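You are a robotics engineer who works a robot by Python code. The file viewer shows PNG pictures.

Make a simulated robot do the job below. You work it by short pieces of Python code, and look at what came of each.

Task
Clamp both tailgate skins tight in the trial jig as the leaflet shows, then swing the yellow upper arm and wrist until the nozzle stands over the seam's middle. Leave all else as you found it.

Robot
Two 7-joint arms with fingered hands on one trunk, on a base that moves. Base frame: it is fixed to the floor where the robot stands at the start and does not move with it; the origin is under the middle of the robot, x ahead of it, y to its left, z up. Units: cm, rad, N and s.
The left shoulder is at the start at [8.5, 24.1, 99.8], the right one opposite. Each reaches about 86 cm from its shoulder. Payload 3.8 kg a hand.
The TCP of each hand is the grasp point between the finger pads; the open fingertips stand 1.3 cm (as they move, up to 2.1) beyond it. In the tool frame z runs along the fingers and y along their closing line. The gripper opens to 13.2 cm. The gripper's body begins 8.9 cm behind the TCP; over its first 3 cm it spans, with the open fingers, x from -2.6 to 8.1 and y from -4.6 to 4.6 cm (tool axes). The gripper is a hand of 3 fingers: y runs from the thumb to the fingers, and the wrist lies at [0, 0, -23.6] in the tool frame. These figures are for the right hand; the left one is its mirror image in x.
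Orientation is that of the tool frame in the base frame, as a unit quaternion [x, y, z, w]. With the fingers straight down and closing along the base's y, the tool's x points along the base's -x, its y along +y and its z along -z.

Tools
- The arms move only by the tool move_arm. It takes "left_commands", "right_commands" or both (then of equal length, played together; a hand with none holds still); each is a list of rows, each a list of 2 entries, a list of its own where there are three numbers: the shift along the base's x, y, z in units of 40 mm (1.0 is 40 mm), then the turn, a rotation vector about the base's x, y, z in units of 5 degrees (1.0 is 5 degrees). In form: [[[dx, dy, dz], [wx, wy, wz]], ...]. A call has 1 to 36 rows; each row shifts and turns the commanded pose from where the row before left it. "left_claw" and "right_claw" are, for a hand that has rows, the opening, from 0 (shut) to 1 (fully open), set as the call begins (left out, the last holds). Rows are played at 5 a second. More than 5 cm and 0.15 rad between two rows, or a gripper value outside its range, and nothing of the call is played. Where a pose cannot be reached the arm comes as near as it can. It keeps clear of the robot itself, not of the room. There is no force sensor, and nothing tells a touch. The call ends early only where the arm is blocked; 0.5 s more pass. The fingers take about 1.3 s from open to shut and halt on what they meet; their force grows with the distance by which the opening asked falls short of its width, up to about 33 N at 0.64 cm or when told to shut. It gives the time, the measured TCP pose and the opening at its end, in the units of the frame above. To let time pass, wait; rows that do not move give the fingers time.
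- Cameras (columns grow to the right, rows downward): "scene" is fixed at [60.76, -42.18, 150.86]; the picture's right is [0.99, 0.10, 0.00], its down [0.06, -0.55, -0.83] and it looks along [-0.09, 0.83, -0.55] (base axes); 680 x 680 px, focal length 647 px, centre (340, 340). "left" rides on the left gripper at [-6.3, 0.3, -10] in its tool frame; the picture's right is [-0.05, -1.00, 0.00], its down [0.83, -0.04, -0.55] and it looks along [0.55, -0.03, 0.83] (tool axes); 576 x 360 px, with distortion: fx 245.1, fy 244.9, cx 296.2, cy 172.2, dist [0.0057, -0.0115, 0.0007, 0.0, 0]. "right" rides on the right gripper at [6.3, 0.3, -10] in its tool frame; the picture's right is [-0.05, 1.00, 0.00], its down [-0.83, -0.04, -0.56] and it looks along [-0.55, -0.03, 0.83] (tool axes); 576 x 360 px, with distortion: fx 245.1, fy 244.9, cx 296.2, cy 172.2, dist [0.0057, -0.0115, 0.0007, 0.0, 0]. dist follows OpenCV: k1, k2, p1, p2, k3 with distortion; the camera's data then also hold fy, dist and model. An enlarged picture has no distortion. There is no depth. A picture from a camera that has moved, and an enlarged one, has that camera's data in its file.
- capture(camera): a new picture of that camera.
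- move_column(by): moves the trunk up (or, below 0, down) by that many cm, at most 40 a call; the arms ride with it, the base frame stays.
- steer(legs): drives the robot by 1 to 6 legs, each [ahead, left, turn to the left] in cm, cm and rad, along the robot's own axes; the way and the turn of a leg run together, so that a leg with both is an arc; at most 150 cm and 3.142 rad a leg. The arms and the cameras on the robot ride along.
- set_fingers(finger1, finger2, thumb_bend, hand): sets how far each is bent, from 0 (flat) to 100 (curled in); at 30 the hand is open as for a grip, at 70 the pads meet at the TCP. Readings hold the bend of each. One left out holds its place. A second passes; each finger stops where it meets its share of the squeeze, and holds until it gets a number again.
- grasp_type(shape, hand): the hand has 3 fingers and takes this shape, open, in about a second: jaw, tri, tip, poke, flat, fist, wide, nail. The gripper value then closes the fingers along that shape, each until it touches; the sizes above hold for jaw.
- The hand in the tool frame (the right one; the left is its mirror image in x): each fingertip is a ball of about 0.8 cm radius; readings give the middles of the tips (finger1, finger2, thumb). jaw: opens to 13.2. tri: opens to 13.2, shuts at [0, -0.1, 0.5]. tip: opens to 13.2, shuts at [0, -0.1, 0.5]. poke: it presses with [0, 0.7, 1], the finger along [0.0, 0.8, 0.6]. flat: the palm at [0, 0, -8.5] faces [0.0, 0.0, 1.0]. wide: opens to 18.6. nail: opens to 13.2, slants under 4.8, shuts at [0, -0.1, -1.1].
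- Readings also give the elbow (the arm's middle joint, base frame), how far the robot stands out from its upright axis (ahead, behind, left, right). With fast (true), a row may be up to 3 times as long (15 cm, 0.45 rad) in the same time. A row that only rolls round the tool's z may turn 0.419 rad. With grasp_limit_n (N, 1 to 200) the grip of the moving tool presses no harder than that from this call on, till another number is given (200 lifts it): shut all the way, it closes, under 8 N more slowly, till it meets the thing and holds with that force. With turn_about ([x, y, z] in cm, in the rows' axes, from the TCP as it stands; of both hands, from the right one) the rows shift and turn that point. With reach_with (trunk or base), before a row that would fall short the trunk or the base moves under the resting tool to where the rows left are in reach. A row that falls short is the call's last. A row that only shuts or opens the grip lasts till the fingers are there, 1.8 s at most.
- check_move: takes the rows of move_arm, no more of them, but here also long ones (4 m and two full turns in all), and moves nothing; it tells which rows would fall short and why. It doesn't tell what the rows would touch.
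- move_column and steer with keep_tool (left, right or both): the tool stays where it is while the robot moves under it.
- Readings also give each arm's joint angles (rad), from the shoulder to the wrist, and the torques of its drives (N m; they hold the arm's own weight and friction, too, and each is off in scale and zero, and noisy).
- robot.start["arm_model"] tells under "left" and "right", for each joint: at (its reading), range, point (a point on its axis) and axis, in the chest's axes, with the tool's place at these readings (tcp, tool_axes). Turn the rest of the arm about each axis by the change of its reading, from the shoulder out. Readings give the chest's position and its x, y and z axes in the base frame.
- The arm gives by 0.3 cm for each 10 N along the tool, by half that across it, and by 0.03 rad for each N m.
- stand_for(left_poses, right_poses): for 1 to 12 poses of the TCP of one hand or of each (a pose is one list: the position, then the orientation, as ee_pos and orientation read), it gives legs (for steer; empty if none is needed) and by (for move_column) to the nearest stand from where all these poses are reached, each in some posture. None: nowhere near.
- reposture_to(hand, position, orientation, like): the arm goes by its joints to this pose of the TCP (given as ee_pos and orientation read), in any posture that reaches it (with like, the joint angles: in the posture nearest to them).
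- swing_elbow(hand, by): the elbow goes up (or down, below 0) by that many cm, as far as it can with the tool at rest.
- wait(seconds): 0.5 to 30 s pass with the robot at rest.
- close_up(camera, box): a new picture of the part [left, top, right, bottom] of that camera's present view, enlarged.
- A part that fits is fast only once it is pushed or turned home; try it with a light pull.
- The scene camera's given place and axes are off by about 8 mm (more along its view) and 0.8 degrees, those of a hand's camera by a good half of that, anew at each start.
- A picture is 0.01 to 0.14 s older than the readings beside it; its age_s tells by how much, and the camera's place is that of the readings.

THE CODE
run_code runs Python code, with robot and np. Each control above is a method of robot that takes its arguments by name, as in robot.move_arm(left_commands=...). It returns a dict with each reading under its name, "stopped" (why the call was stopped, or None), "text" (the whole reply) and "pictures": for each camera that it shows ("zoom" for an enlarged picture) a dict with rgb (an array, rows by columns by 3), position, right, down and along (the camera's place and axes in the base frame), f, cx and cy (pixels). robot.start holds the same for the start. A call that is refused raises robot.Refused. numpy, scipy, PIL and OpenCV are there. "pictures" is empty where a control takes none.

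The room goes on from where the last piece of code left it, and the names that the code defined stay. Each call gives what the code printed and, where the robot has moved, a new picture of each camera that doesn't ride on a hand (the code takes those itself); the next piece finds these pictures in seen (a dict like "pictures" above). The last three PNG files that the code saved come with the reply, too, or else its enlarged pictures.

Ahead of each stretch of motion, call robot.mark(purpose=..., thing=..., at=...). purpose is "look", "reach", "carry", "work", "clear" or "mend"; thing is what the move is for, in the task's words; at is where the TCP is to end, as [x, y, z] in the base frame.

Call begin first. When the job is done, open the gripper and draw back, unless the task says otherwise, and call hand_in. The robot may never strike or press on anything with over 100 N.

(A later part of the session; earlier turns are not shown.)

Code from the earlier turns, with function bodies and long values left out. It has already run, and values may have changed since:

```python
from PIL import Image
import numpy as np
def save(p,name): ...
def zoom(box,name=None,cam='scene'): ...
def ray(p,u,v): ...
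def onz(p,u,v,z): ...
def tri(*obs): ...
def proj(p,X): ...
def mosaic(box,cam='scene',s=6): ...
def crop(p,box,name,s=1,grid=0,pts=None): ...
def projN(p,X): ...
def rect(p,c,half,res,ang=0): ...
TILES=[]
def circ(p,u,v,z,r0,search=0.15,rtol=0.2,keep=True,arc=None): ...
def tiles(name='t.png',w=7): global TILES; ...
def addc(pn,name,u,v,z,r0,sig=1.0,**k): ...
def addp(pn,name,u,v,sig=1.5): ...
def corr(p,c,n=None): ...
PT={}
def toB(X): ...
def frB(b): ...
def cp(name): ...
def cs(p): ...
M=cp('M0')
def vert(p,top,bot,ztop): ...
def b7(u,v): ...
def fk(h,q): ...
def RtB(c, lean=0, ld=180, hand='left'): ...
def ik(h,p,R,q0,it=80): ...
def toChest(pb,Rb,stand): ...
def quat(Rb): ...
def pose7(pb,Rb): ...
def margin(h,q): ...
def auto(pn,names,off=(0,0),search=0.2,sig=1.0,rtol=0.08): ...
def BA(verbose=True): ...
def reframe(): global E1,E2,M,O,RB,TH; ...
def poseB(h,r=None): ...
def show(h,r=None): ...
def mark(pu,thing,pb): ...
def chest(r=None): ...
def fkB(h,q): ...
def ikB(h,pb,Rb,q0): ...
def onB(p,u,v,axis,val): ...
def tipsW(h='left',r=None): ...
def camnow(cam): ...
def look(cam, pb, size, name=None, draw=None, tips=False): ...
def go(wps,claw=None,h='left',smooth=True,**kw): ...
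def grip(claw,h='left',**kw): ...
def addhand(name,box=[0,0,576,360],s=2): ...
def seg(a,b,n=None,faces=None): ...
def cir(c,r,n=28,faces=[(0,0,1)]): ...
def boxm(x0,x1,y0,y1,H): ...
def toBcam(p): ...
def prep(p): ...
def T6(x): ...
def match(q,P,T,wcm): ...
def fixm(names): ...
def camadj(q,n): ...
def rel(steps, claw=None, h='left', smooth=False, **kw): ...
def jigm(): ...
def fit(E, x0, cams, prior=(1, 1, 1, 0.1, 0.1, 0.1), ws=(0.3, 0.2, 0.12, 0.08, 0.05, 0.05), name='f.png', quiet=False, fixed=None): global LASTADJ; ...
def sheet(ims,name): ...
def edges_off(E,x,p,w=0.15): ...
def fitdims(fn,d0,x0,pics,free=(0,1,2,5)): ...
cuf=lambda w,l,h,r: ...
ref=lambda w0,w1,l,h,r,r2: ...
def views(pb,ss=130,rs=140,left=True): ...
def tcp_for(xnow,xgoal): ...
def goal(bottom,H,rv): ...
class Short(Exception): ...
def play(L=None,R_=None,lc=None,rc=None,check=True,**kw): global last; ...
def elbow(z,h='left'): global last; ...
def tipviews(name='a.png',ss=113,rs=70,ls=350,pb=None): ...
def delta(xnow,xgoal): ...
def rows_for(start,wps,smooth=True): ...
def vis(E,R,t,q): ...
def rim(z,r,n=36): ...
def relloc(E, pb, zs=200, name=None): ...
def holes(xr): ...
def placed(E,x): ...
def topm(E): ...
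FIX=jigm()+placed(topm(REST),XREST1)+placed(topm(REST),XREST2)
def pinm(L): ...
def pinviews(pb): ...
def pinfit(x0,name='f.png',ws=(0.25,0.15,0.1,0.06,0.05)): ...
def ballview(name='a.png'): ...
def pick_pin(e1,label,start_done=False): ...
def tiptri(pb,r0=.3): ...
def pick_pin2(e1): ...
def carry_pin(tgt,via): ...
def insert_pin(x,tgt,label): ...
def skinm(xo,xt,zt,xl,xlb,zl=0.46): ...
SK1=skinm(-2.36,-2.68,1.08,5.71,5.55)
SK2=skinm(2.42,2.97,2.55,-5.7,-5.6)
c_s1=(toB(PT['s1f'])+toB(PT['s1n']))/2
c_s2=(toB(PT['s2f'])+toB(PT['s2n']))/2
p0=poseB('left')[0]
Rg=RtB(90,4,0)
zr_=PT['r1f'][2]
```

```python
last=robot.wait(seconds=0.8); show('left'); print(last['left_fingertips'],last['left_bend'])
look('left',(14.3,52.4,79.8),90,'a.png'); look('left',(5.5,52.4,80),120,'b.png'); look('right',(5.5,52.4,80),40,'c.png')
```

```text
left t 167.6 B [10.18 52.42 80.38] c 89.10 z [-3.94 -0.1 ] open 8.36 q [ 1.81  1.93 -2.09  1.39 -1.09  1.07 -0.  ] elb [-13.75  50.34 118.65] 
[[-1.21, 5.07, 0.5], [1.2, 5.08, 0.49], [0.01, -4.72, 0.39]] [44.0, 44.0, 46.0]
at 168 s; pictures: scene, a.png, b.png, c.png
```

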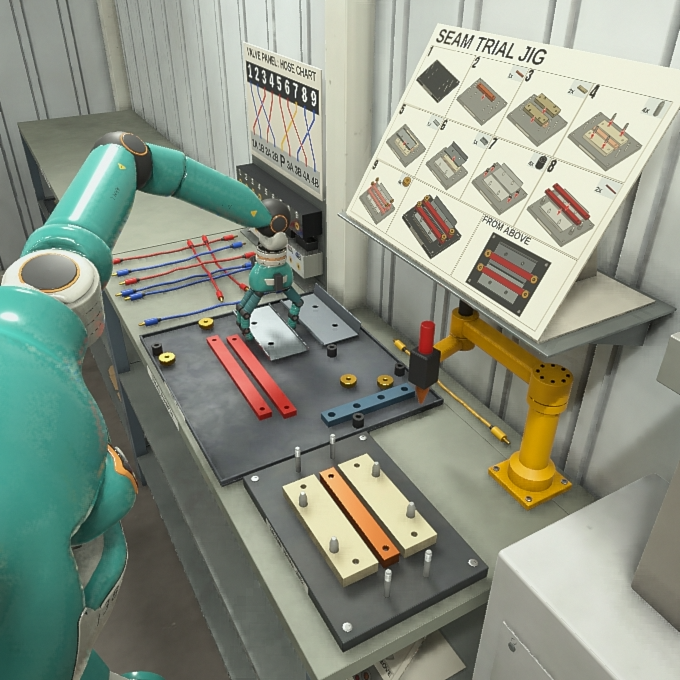

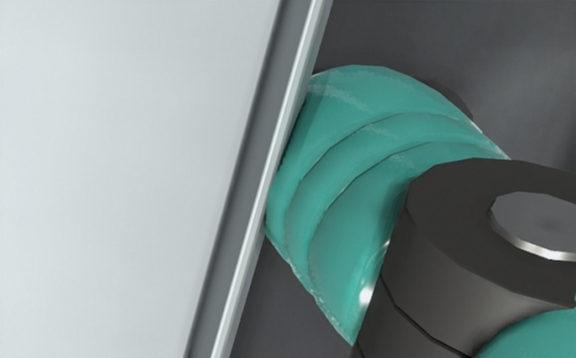

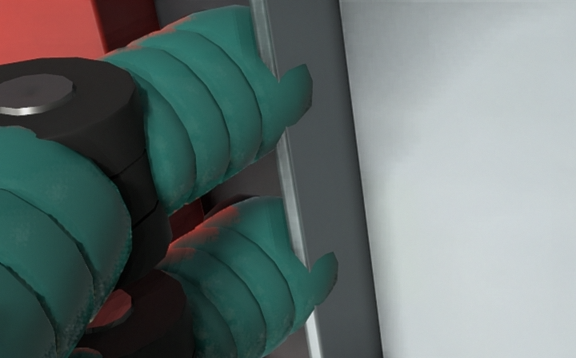

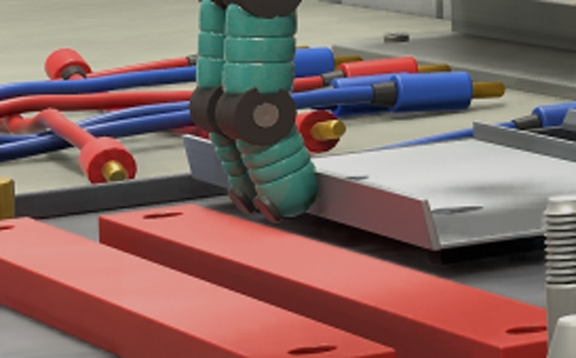

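```python
xn=fit(SK1,[8.4,52.47,79.45,0,0,-0.015],views((10,52.45,79.5),ss=140,rs=100),fixed=[],ws=(0.3,0.2,0.1,0.06,0.05),name=None)
mark('carry','light skin',(-4.5,0,83.5))
rel([((0,0,1.5),None,0.4)])
x=fit(SK1,xn+[0,0,1.3,0,0,0],views((10,52.45,80.8),ss=140,rs=100),fixed=[],ws=(0.4,0.3,0.2,0.1,0.06,0.05)); print(last['left_fingertips'])
```

```text
pos [8.421, 52.565, 79.33] rot deg [ 0.25 -0.3  -1.03] rcam [-0.02  0.02  0.01] [0.02 0.07 0.13] lcam [-0.04 -0.02 -0.04] [0.04 0.   0.01] n 578 inl 0.81
left t 168.9 B [10.25 52.48 81.96] c 89.11 z [-4.04 -0.16] open 3.9 q [ 1.83  1.95 -2.06  1.39 -1.11  1.12  0.01] elb [-14.86  50.44 119.14] 
pos [8.39, 51.265, 81.099] rot deg [-0.35  1.47 -2.42] rcam [ 0.04 -0.03  0.05] [ 0.1  -0.26 -0.11] lcam [-0.02 -0.06 -0.09] [-0.02  0.01  0.05] n 402 inl 0.69
[[-1.21, 2.55, 0.28], [1.26, 2.57, 0.35], [0.02, -1.99, 0.02]]
at 169 s; pictures: scene, f.png
```

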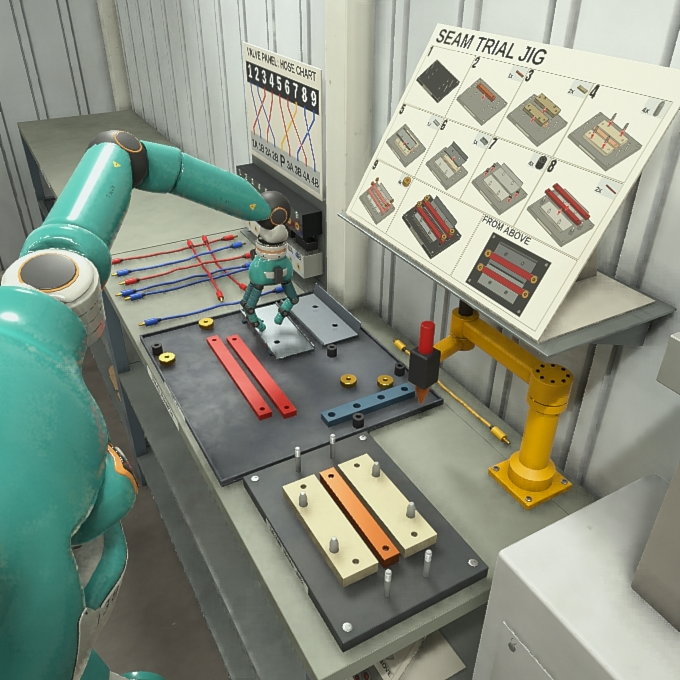

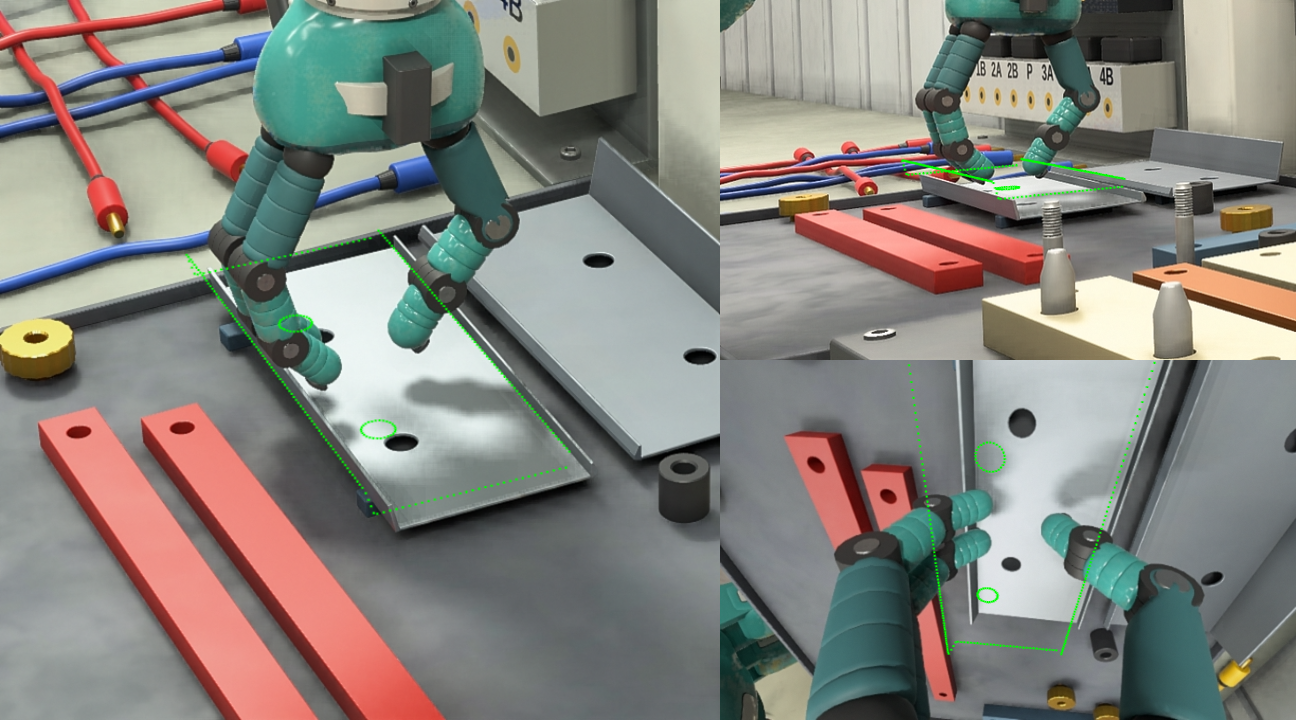

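```python
xn=fit(SK1,[10.0,52.5,79.42,0,0,-0.02],views((11,52.45,79.5),ss=140,rs=100),fixed=[],ws=(0.5,0.3,0.2,0.1,0.06,0.05),prior=(1,1,.05,.01,.01,.1))
look('right',(13,43,79.8),30,'a.png'); look('scene',(16,43,79.8),45,'b.png')
```

```text
pos [9.765, 52.444, 79.408] rot deg [ 0.04 -0.12 -2.06] rcam [-0.03 -0.   -0.02] [ 0.01 -0.13  0.06] lcam [ 0.02 -0.03  0.15] [ 0.12 -0.05  0.04] n 624 inl 0.80
at 170 s; pictures: f.png, a.png, b.png
```

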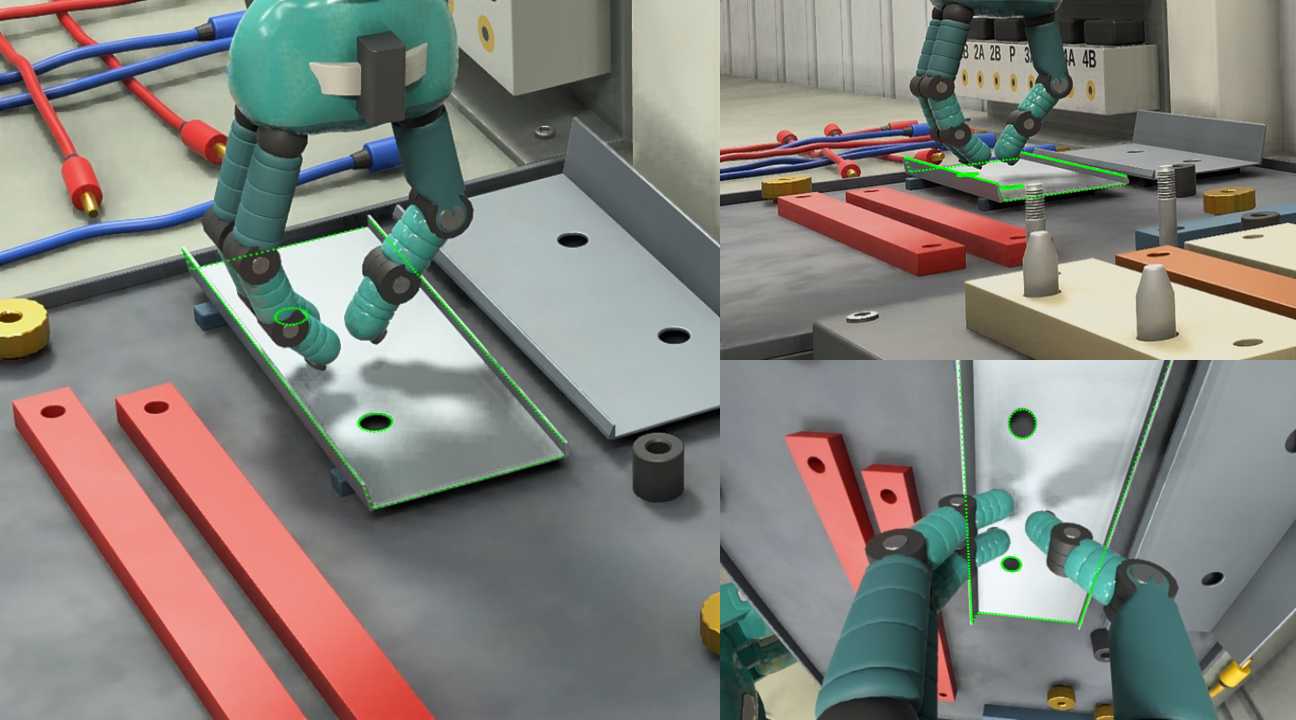

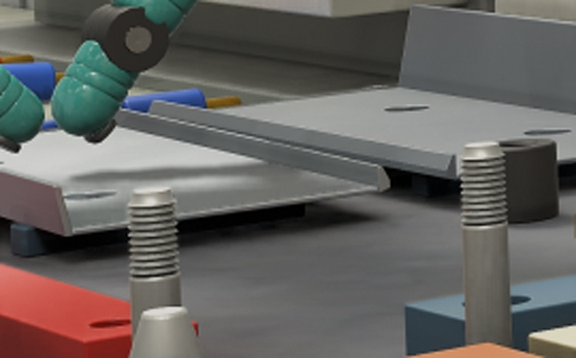

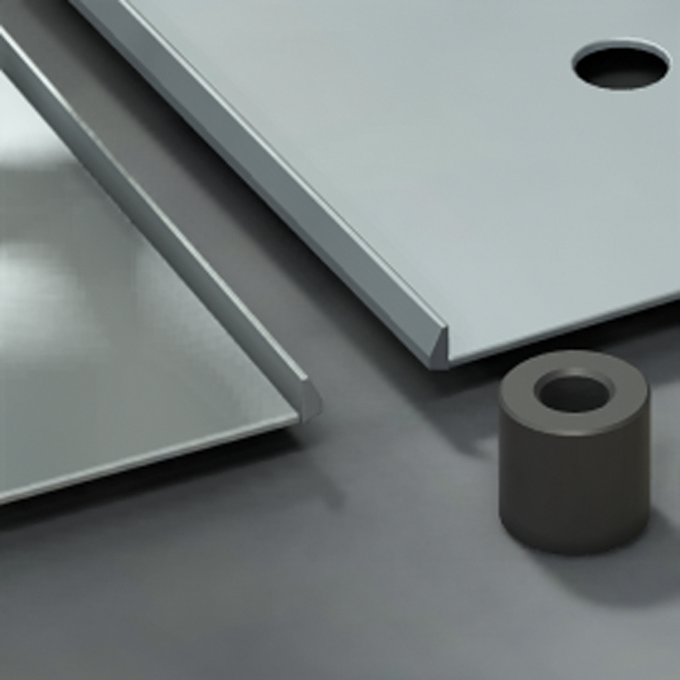

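```python
mark('mend','light skin',(8.9,52.45,80.1))
go([((9.35,52.47,82.3),RtB(88,3.5,-2),0.7)])
last=robot.set_fingers(finger1=52,finger2=52,thumb_bend=33,hand='left'); show('left'); print(last['left_fingertips'],last['left_bend'])
tipviews(rs=50,ls=450,ss=90,pb=(11.5,52.45,80.5))
```

```text
left t 171.1 B [ 9.43 52.43 82.06] c 87.92 z [-3.43  0.19] open 0.0 q [ 1.83  1.99 -2.04  1.45 -1.16  1.12  0.02] elb [-16.03  51.   119.21] 
left t 172.4 B [ 9.44 52.42 82.05] c 88.02 z [-3.43  0.19] open 4.99 q [ 1.83  1.99 -2.04  1.45 -1.16  1.12  0.02] elb [-15.55  51.22 119.44] 
[[-1.17, 2.2, 0.5], [1.17, 2.19, 0.46], [0.01, -4.16, 1.0]] [62.0, 61.0, 60.0]
tipsB [array([ 7.25, 53.67, 81.68]), array([ 7.18, 51.33, 81.72]), array([13.53, 52.27, 80.8 ])]
at 172 s; pictures: scene, tt.png, a.png
```

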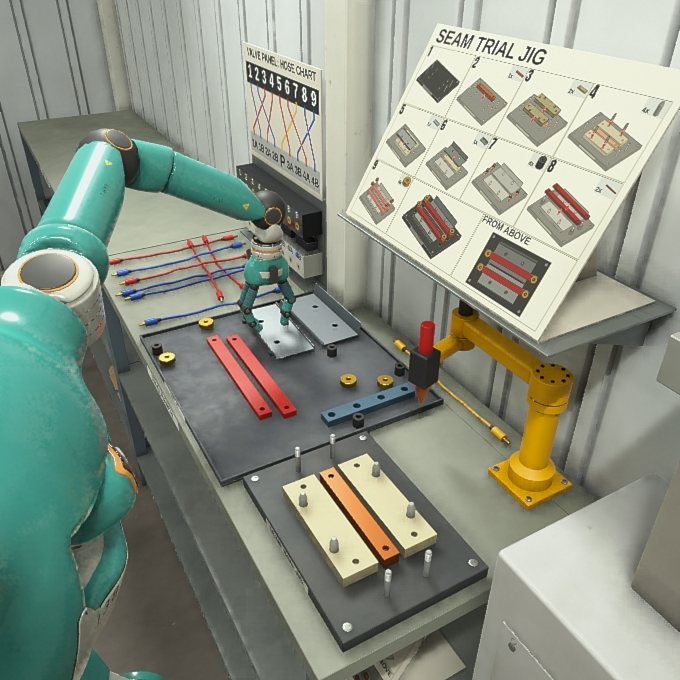

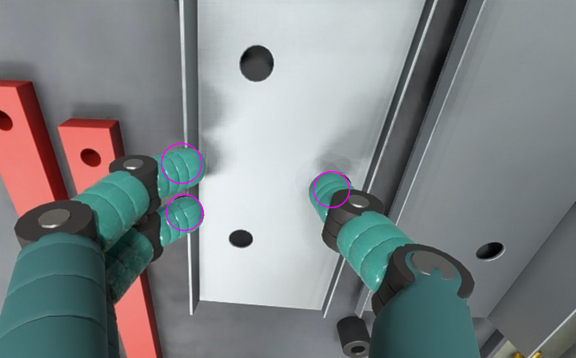

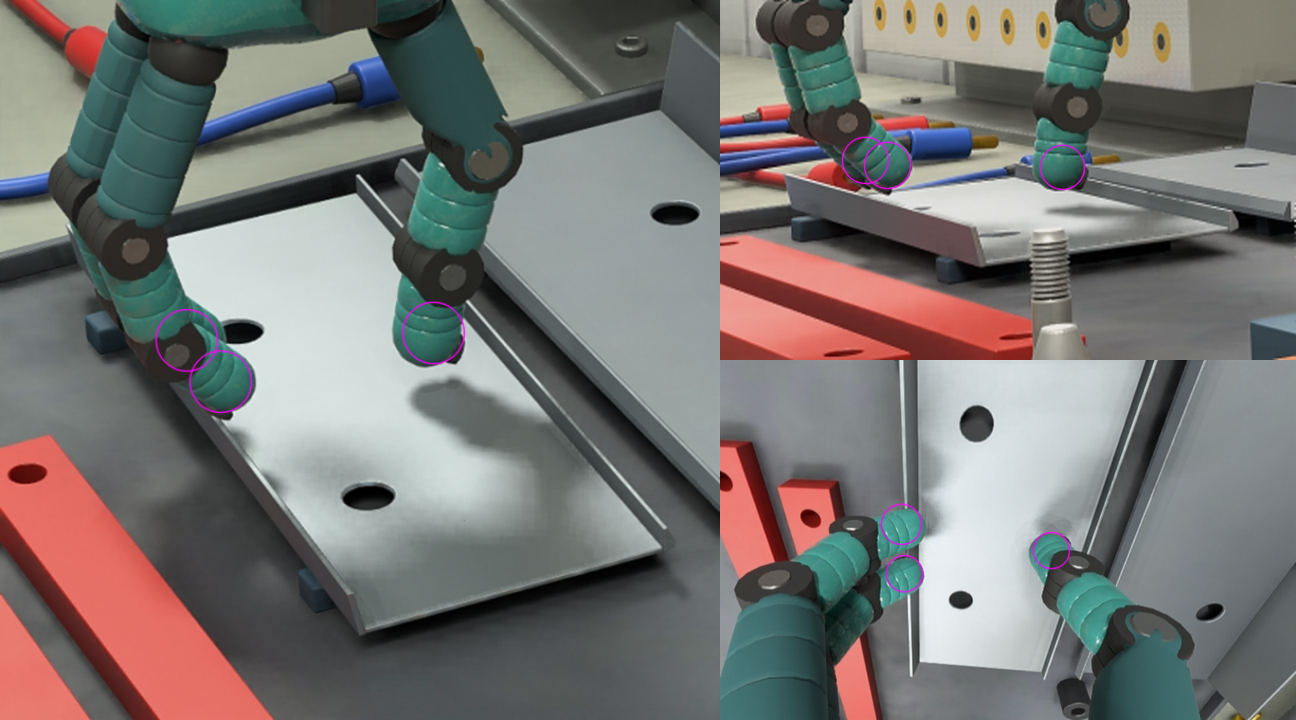

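```python
last=robot.wait(seconds=1.0); show('left'); print(last['left_fingertips'],last['left_bend'],last['left_shape'])
tipviews(rs=50,ls=450,ss=90,pb=(11.5,52.45,80.5))
```

```text
left t 173.4 B [ 9.43 52.42 82.05] c 88.02 z [-3.43  0.19] open 9.71 q [ 1.83  1.99 -2.04  1.45 -1.16  1.12  0.02] elb [-15.55  51.22 119.44] 
[[-1.25, 3.71, 0.6], [1.17, 3.75, 0.54], [0.04, -7.55, 0.3]] [52.0, 52.0, 33.0] fingers
tipsB [array([ 5.73, 53.8 , 81.68]), array([ 5.61, 51.39, 81.73]), array([16.94, 52.13, 81.3 ])]
at 173 s; pictures: scene, tt.png, a.png
```

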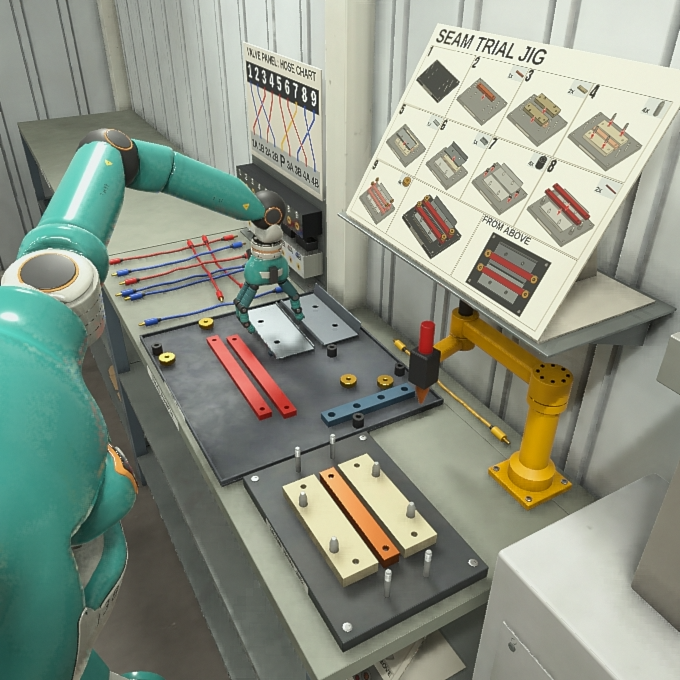

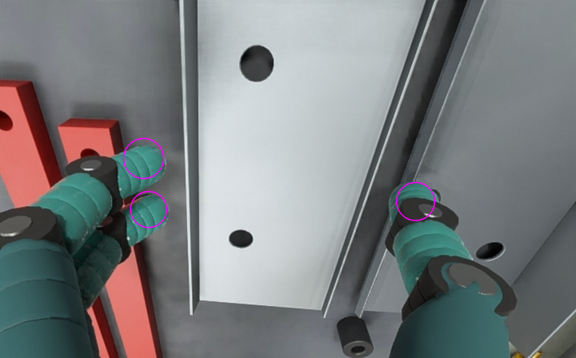

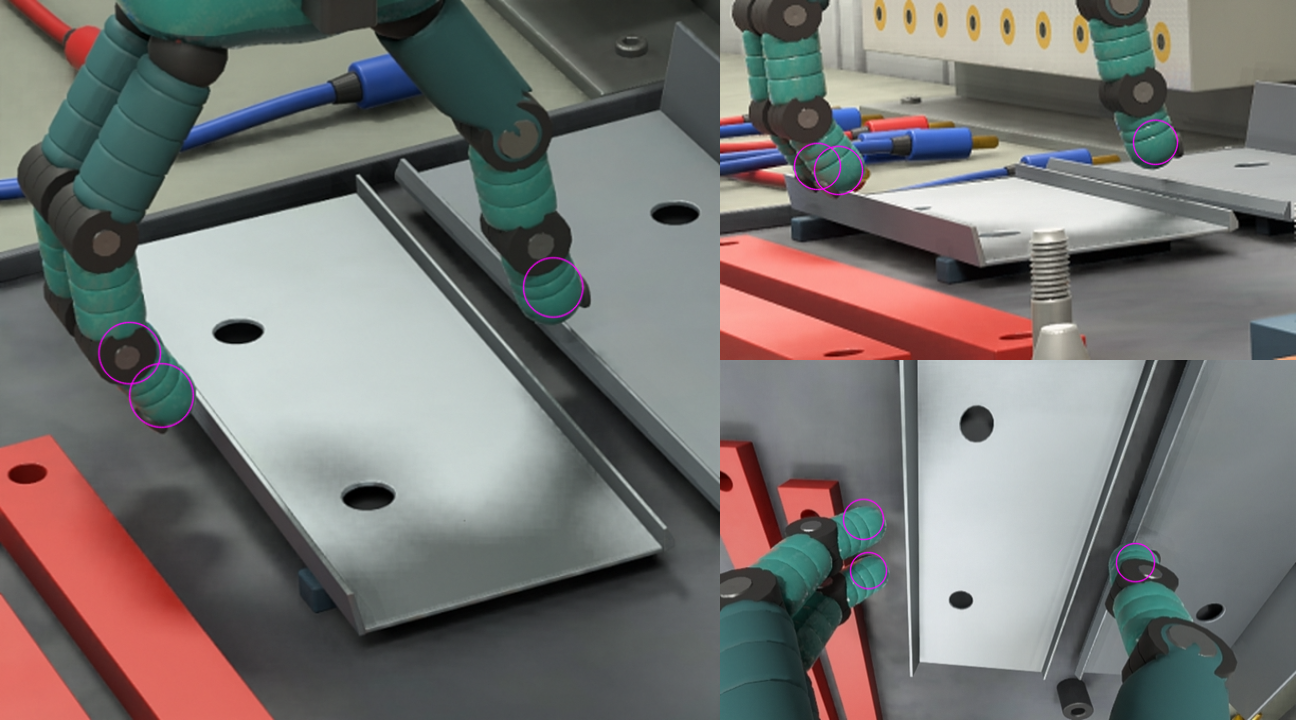

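```python
last=robot.set_fingers(finger1=56,finger2=56,hand='left'); print(last['left_fingertips'],last['left_bend'])
th=toB(tipsW()[2]); print(th)
d0=np.array([16.15,52.2,81.0])-th
rel([(d0,None,0.6),((0,0,-0.55),None,0.4),((-1.15,0.04,0),None,0.3),((0.62,0,-0.1),None,0.4)])
xn=fit(SK1,[8.65,52.45,79.42,0,0,-0.035],views((11,52.45,79.5),ss=140,rs=100),fixed=[],ws=(0.5,0.3,0.2,0.1,0.06,0.05),prior=(1,1,.05,.01,.01,.1))
print([toB(t) for t in tipsW()])
```

```text
[[-1.2, 3.09, 0.7], [1.16, 3.26, 0.63], [0.01, -7.5, 0.29]] [56.0, 56.0, 34.0]
[16.89 52.16 81.31]
left t 176.8 B [ 8.05 52.43 81.3 ] c 88.02 z [-2.87  0.09] open 8.93 q [ 1.81  2.03 -2.04  1.51 -1.17  1.07  0.04] elb [-16.91  51.58 119.43] 
pos [8.901, 52.23, 79.361] rot deg [ 0.13 -2.99 -1.66] rcam [-0.01  0.02  0.  ] [0.11 0.06 0.01] lcam [-0.02 -0.04  0.  ] [-0.05 -0.01  0.01] n 301 inl 0.61
[array([ 4.97, 53.74, 80.76]), array([ 4.73, 51.39, 80.83]), array([15.35, 52.14, 80.42])]
at 177 s; pictures: scene, f.png
```

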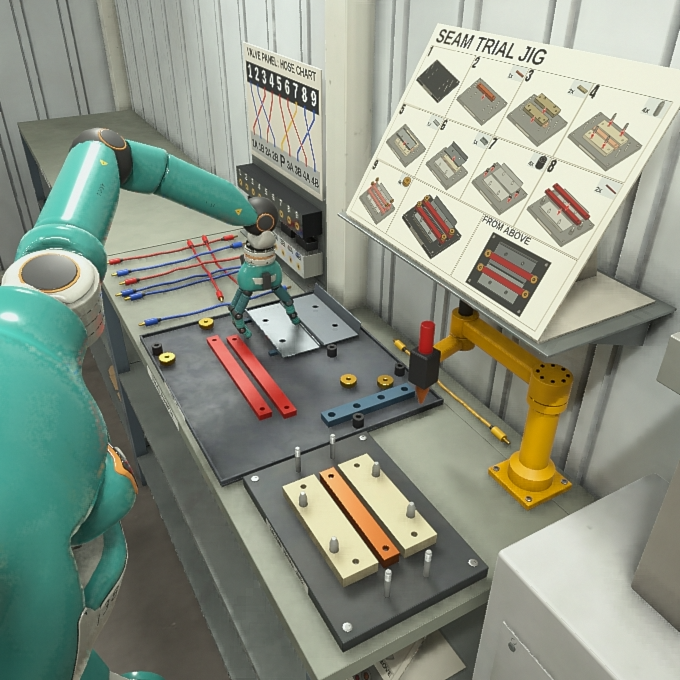

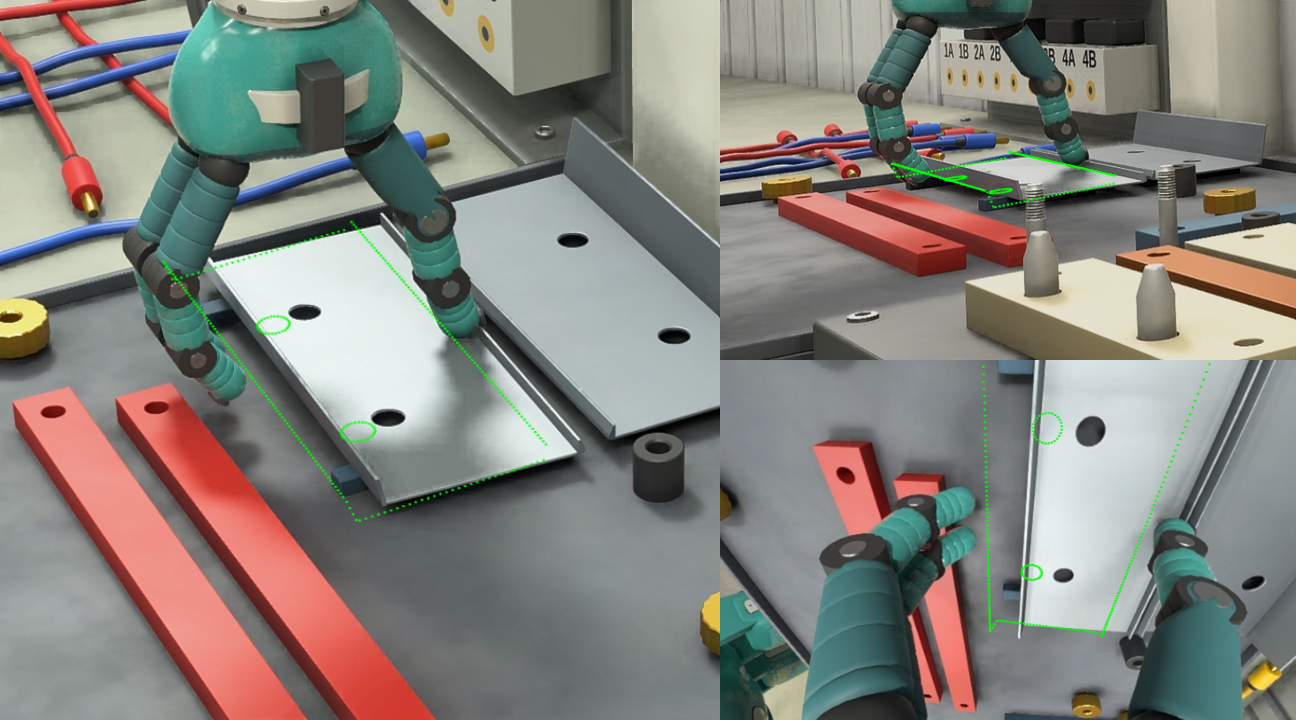

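```python
xn=fit(SK1,[10.4,52.45,79.6,0,0.06,-0.035],views((11,52.45,79.5),ss=140,rs=100),fixed=[],ws=(0.5,0.3,0.2,0.1,0.06,0.05),prior=(1,1,.5,.05,.1,.1))
look('scene',(15.5,52.3,80),45,'a.png',tips=True); look('right',(14,50,80),40,'b.png',tips=True)
```

```text
pos [10.861, 52.221, 79.465] rot deg [-0.01  3.38 -0.36] rcam [ 0.06 -0.03  0.01] [-0.04 -0.13 -0.24] lcam [-0.05  0.05  0.08] [ 0.07 -0.02  0.01] n 551 inl 0.78
at 177 s; pictures: f.png, a.png, b.png
```

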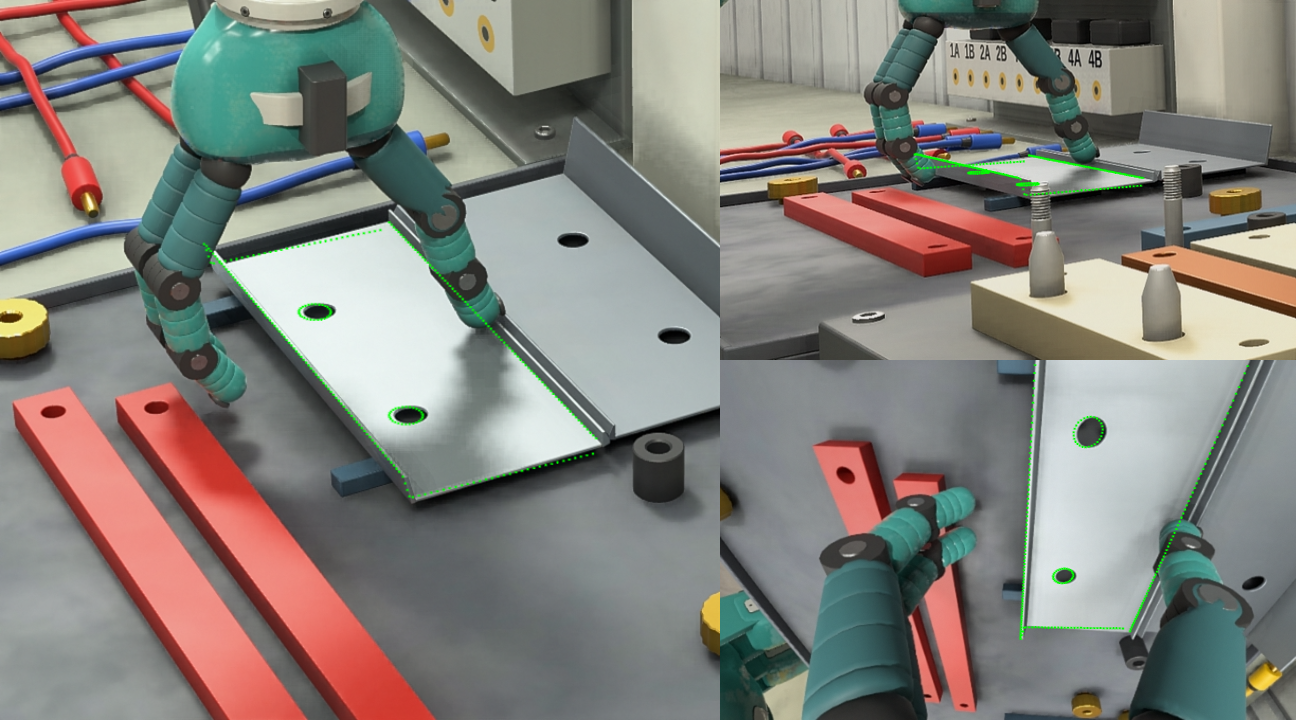

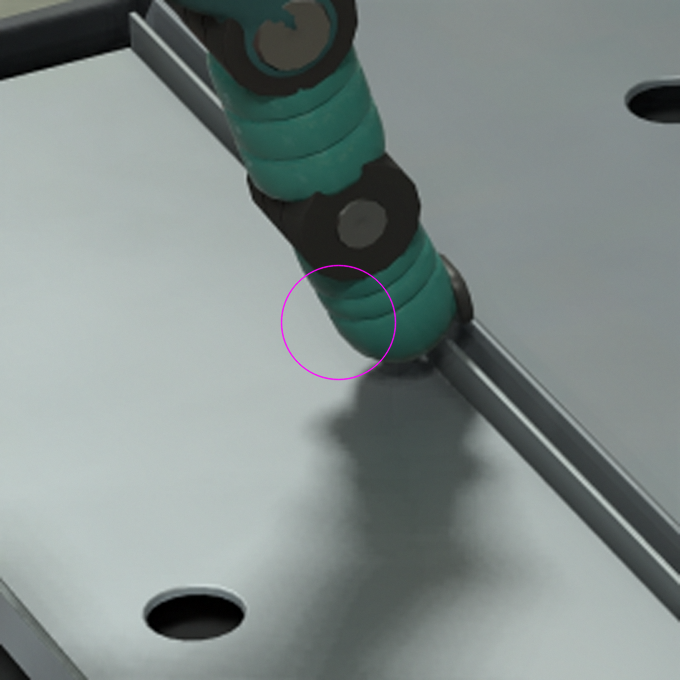

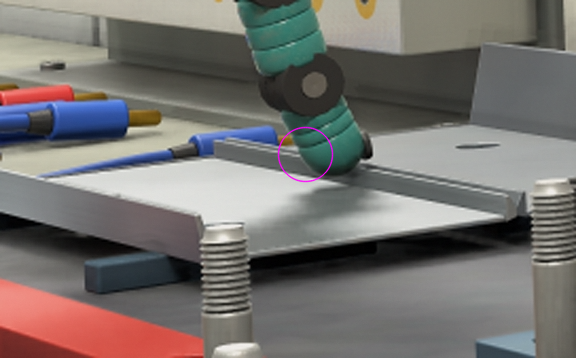

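```python
mark('mend','light skin',(8,52.4,82.4))
rel([((0,0,1.1),None,0.5)]); print(last['left_fingertips'],last['left_bend'])
xn=fit(SK1,[10.9,52.3,79.42,0,0,-0.005],views((11,52.45,79.5),ss=140,rs=100),fixed=[],ws=(0.5,0.3,0.2,0.1,0.06,0.05),prior=(1,1,.5,.05,.1,.1))
x2=fit(SK2,[*c_s2,0,0,0],views((20,52.45,79.5),ss=140,rs=100,left=False),fixed=[],ws=(0.4,0.3,0.2,0.1,0.06,0.05),prior=(1,1,.05,.01,.01,.1),name='a.png')
```

```text
left t 178.1 B [ 8.02 52.53 82.21] c 88.02 z [-3.64  0.09] open 9.25 q [ 1.81  2.04 -2.02  1.5  -1.18  1.11  0.04] elb [-17.22  51.77 119.41] 
[[-1.2, 3.09, 0.7], [1.16, 3.26, 0.63], [0.07, -7.52, 0.35]] [56.0, 56.0, 34.0]
pos [10.916, 52.338, 79.388] rot deg [ 0.02  3.28 -0.33] rcam [ 0.04 -0.02 -0.01] [-0.06 -0.14 -0.23] lcam [-0.06  0.01  0.06] [0.07 0.   0.02] n 592 inl 0.79
pos [22.918, 52.216, 79.546] rot deg [0.28 0.41 0.27] rcam [-0.    0.01  0.01] [-0.01 -0.14 -0.03] lcam [0. 0. 0.] [0. 0. 0.] n 487 inl 0.73
at 178 s; pictures: scene, f.png, a.png
```

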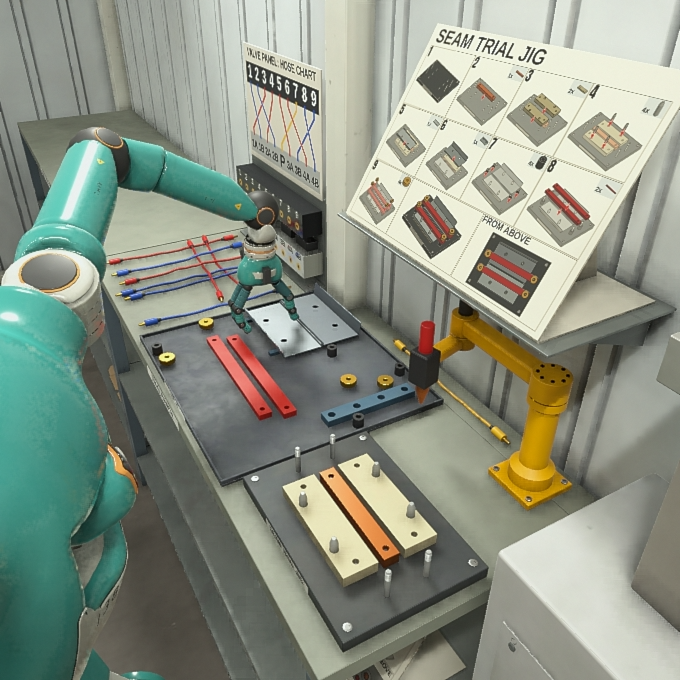

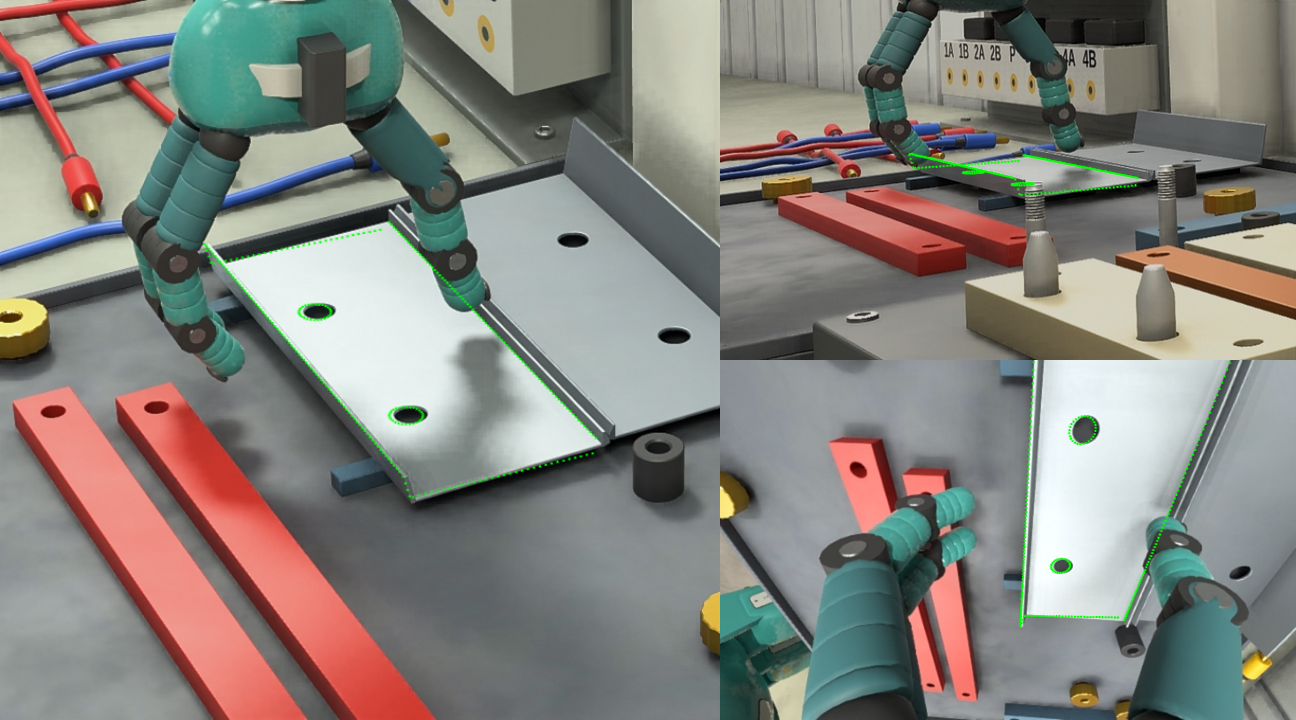

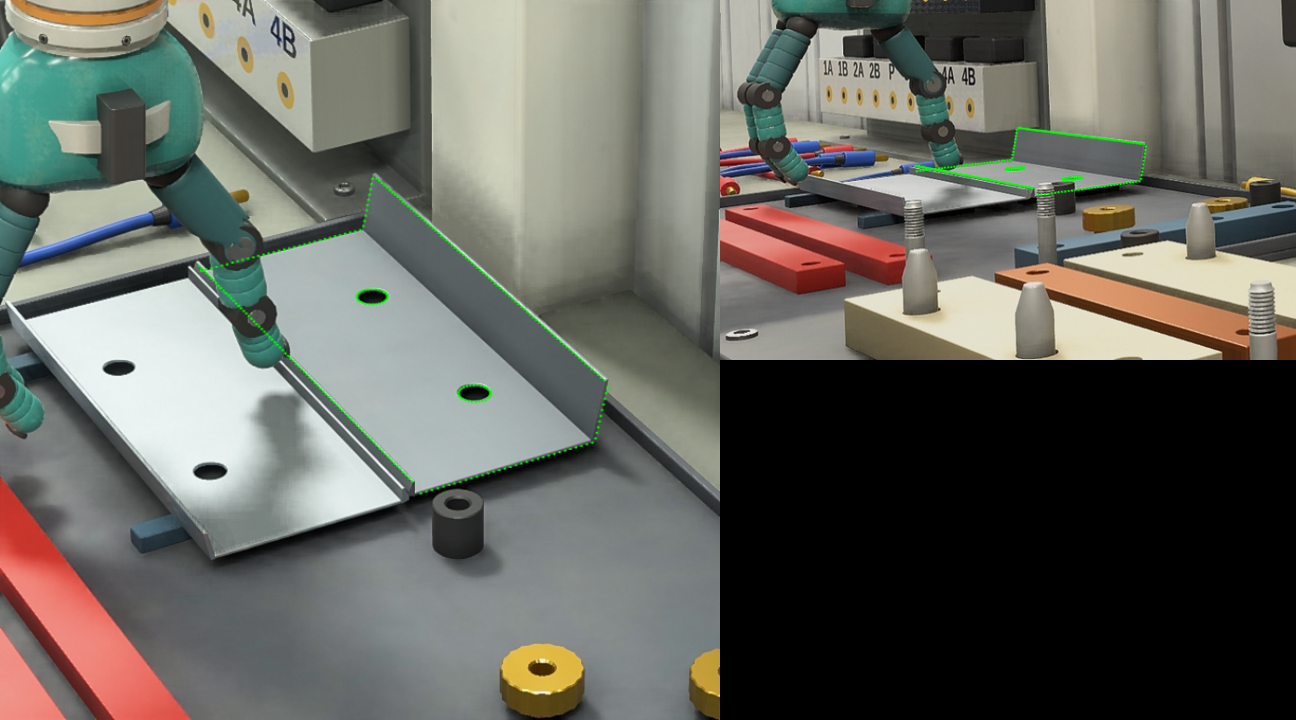

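```python
def skinm(xo,xt,zt,xl,xlb,zl=0.55):
    E=[cir((0,4.5,0),.66),cir((0,-4.5,0),.66)]*2
    for s in(1,-1): E.append(seg((xo,10*s,0),(xlb,10*s,0)))
    E+=[seg((xt,-10,zt),(xt,10,zt),40),seg((xl,-10,zl),(xl,10,zl),40)]
    for s in(1,-1): E.append(seg((xo,10*s,0),(xt,10*s,zt)))
    return E
SK1=skinm(-2.36,-2.68,1.08,5.66,5.6); SK2=skinm(2.42,2.97,2.55,-5.66,-5.6)
s1=look('scene',(12,52.5,79.5),100); l1=camnow('left')
for u in [(11.1,48.0),(11.1,57.0)]:
    o=[]
    for p in (s1,l1):
        uv,r=circ(p,*projN(p,frB([*u,79.45])),79.45,.66,search=0.45,rtol=0.04); o.append((p,*uv)); print(toB(onz(p,*uv,79.45)))
    X,e=tri(*o); print('tri',toB(X),e)
TILES.clear()
look('right',(14,43,79.8),36,'a.png')
```

```text
[11.04 47.75 79.45]
[11.1  47.91 79.45]
tri [11.1  47.85 79.38] [0.01, 0.01]
[11.09 56.73 79.45]
[11.14 56.86 79.45]
tri [11.15 56.85 79.38] [0.01, 0.01]
at 178 s; pictures: a.png
```

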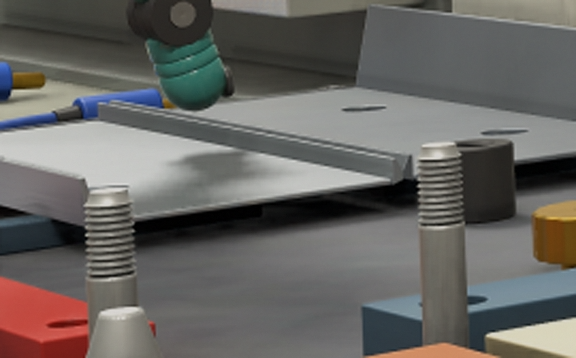

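```python
import inspect
show('left'); show('right')
tipviews('a.png',ss=150,rs=80,ls=400,pb=np.array([11,52,80]))
Image.fromarray(camnow('scene')['rgb']).save('b.png')
Image.fromarray(camnow('left')['rgb']).save('c.png')
```

```text
left t 178.1 B [ 8.02 52.53 82.21] c 88.02 z [-3.64  0.09] open 9.25 q [ 1.81  2.04 -2.02  1.5  -1.18  1.11  0.04] elb [-17.22  51.77 119.41] 
right t 178.1 B [-19.19 -37.19  92.94] c -130.08 z [30.76 36.38] open 13.18 q [ 0.23  1.02  0.48  2.09  1.93 -1.4  -2.4 ] elb [-58.36 -47.26  93.78] 
tipsB [array([ 4.94, 53.84, 81.71]), array([ 4.69, 51.48, 81.79]), array([15.5 , 52.2 , 81.38])]
at 178 s; pictures: a.png, b.png, c.png
```

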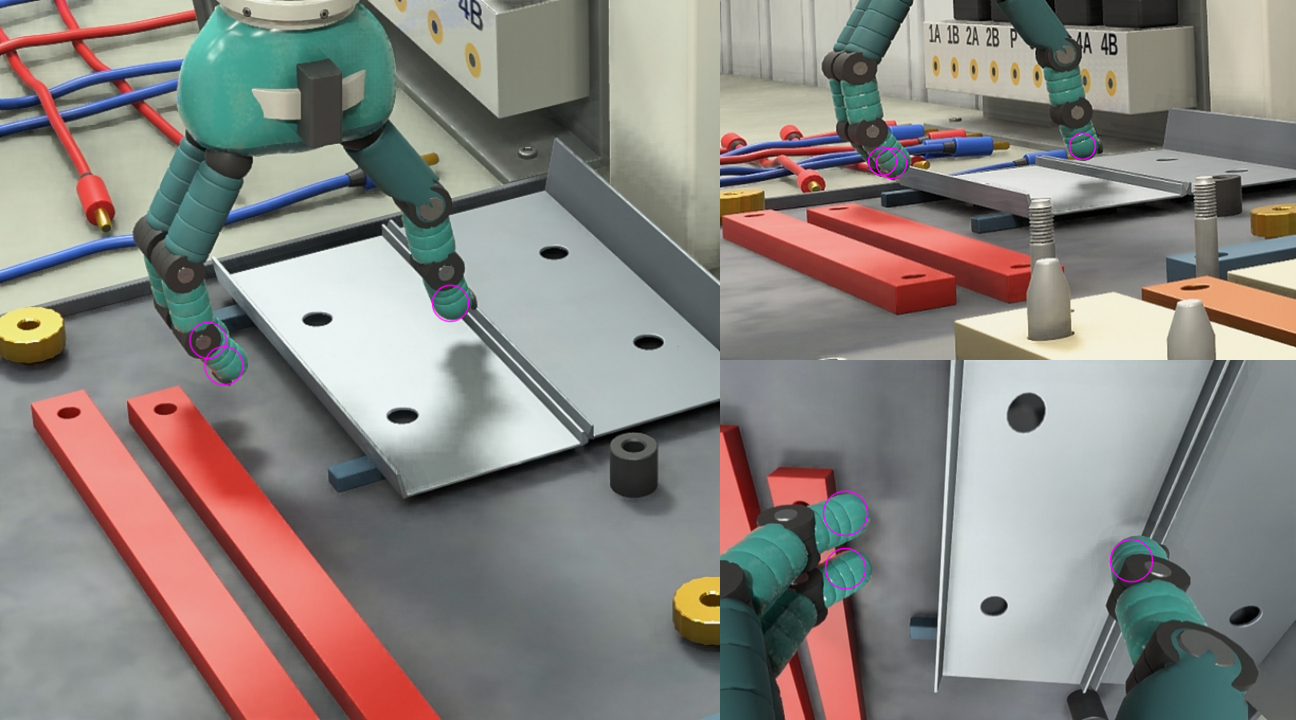

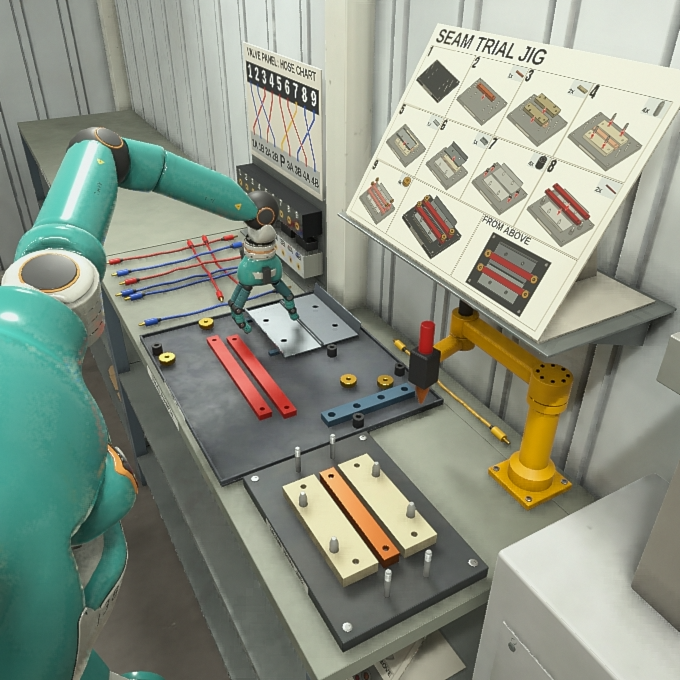

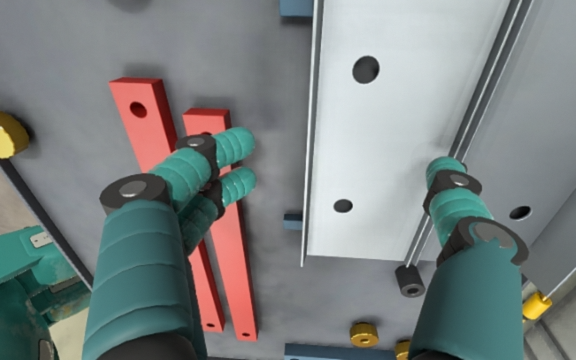

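```python
mark('mend','light skin',(1.4,52.4,81.6))
go([((5.2,52.42,82.0),RtB(89.5,7,0),1.6),((4.2,52.4,81.6),RtB(90,8,0),0.8)],claw=9.3/13.2)
tipviews('a.png',ss=150,rs=70,ls=400,pb=np.array([9,52,80]))
```

```text
left t 179.7 B [ 4.28 52.46 81.67] c 89.84 z [-7.78  0.3 ] open 9.3 q [ 1.9   2.09 -2.11  1.58 -1.23  1.17  0.1 ] elb [-18.85  52.35 119.59] 
tipsB [array([-1.1 , 53.61, 81.8 ]), array([-1.15, 51.27, 81.78]), array([ 9.76, 52.49, 80.51])]
at 180 s; pictures: scene, tt.png, a.png
```

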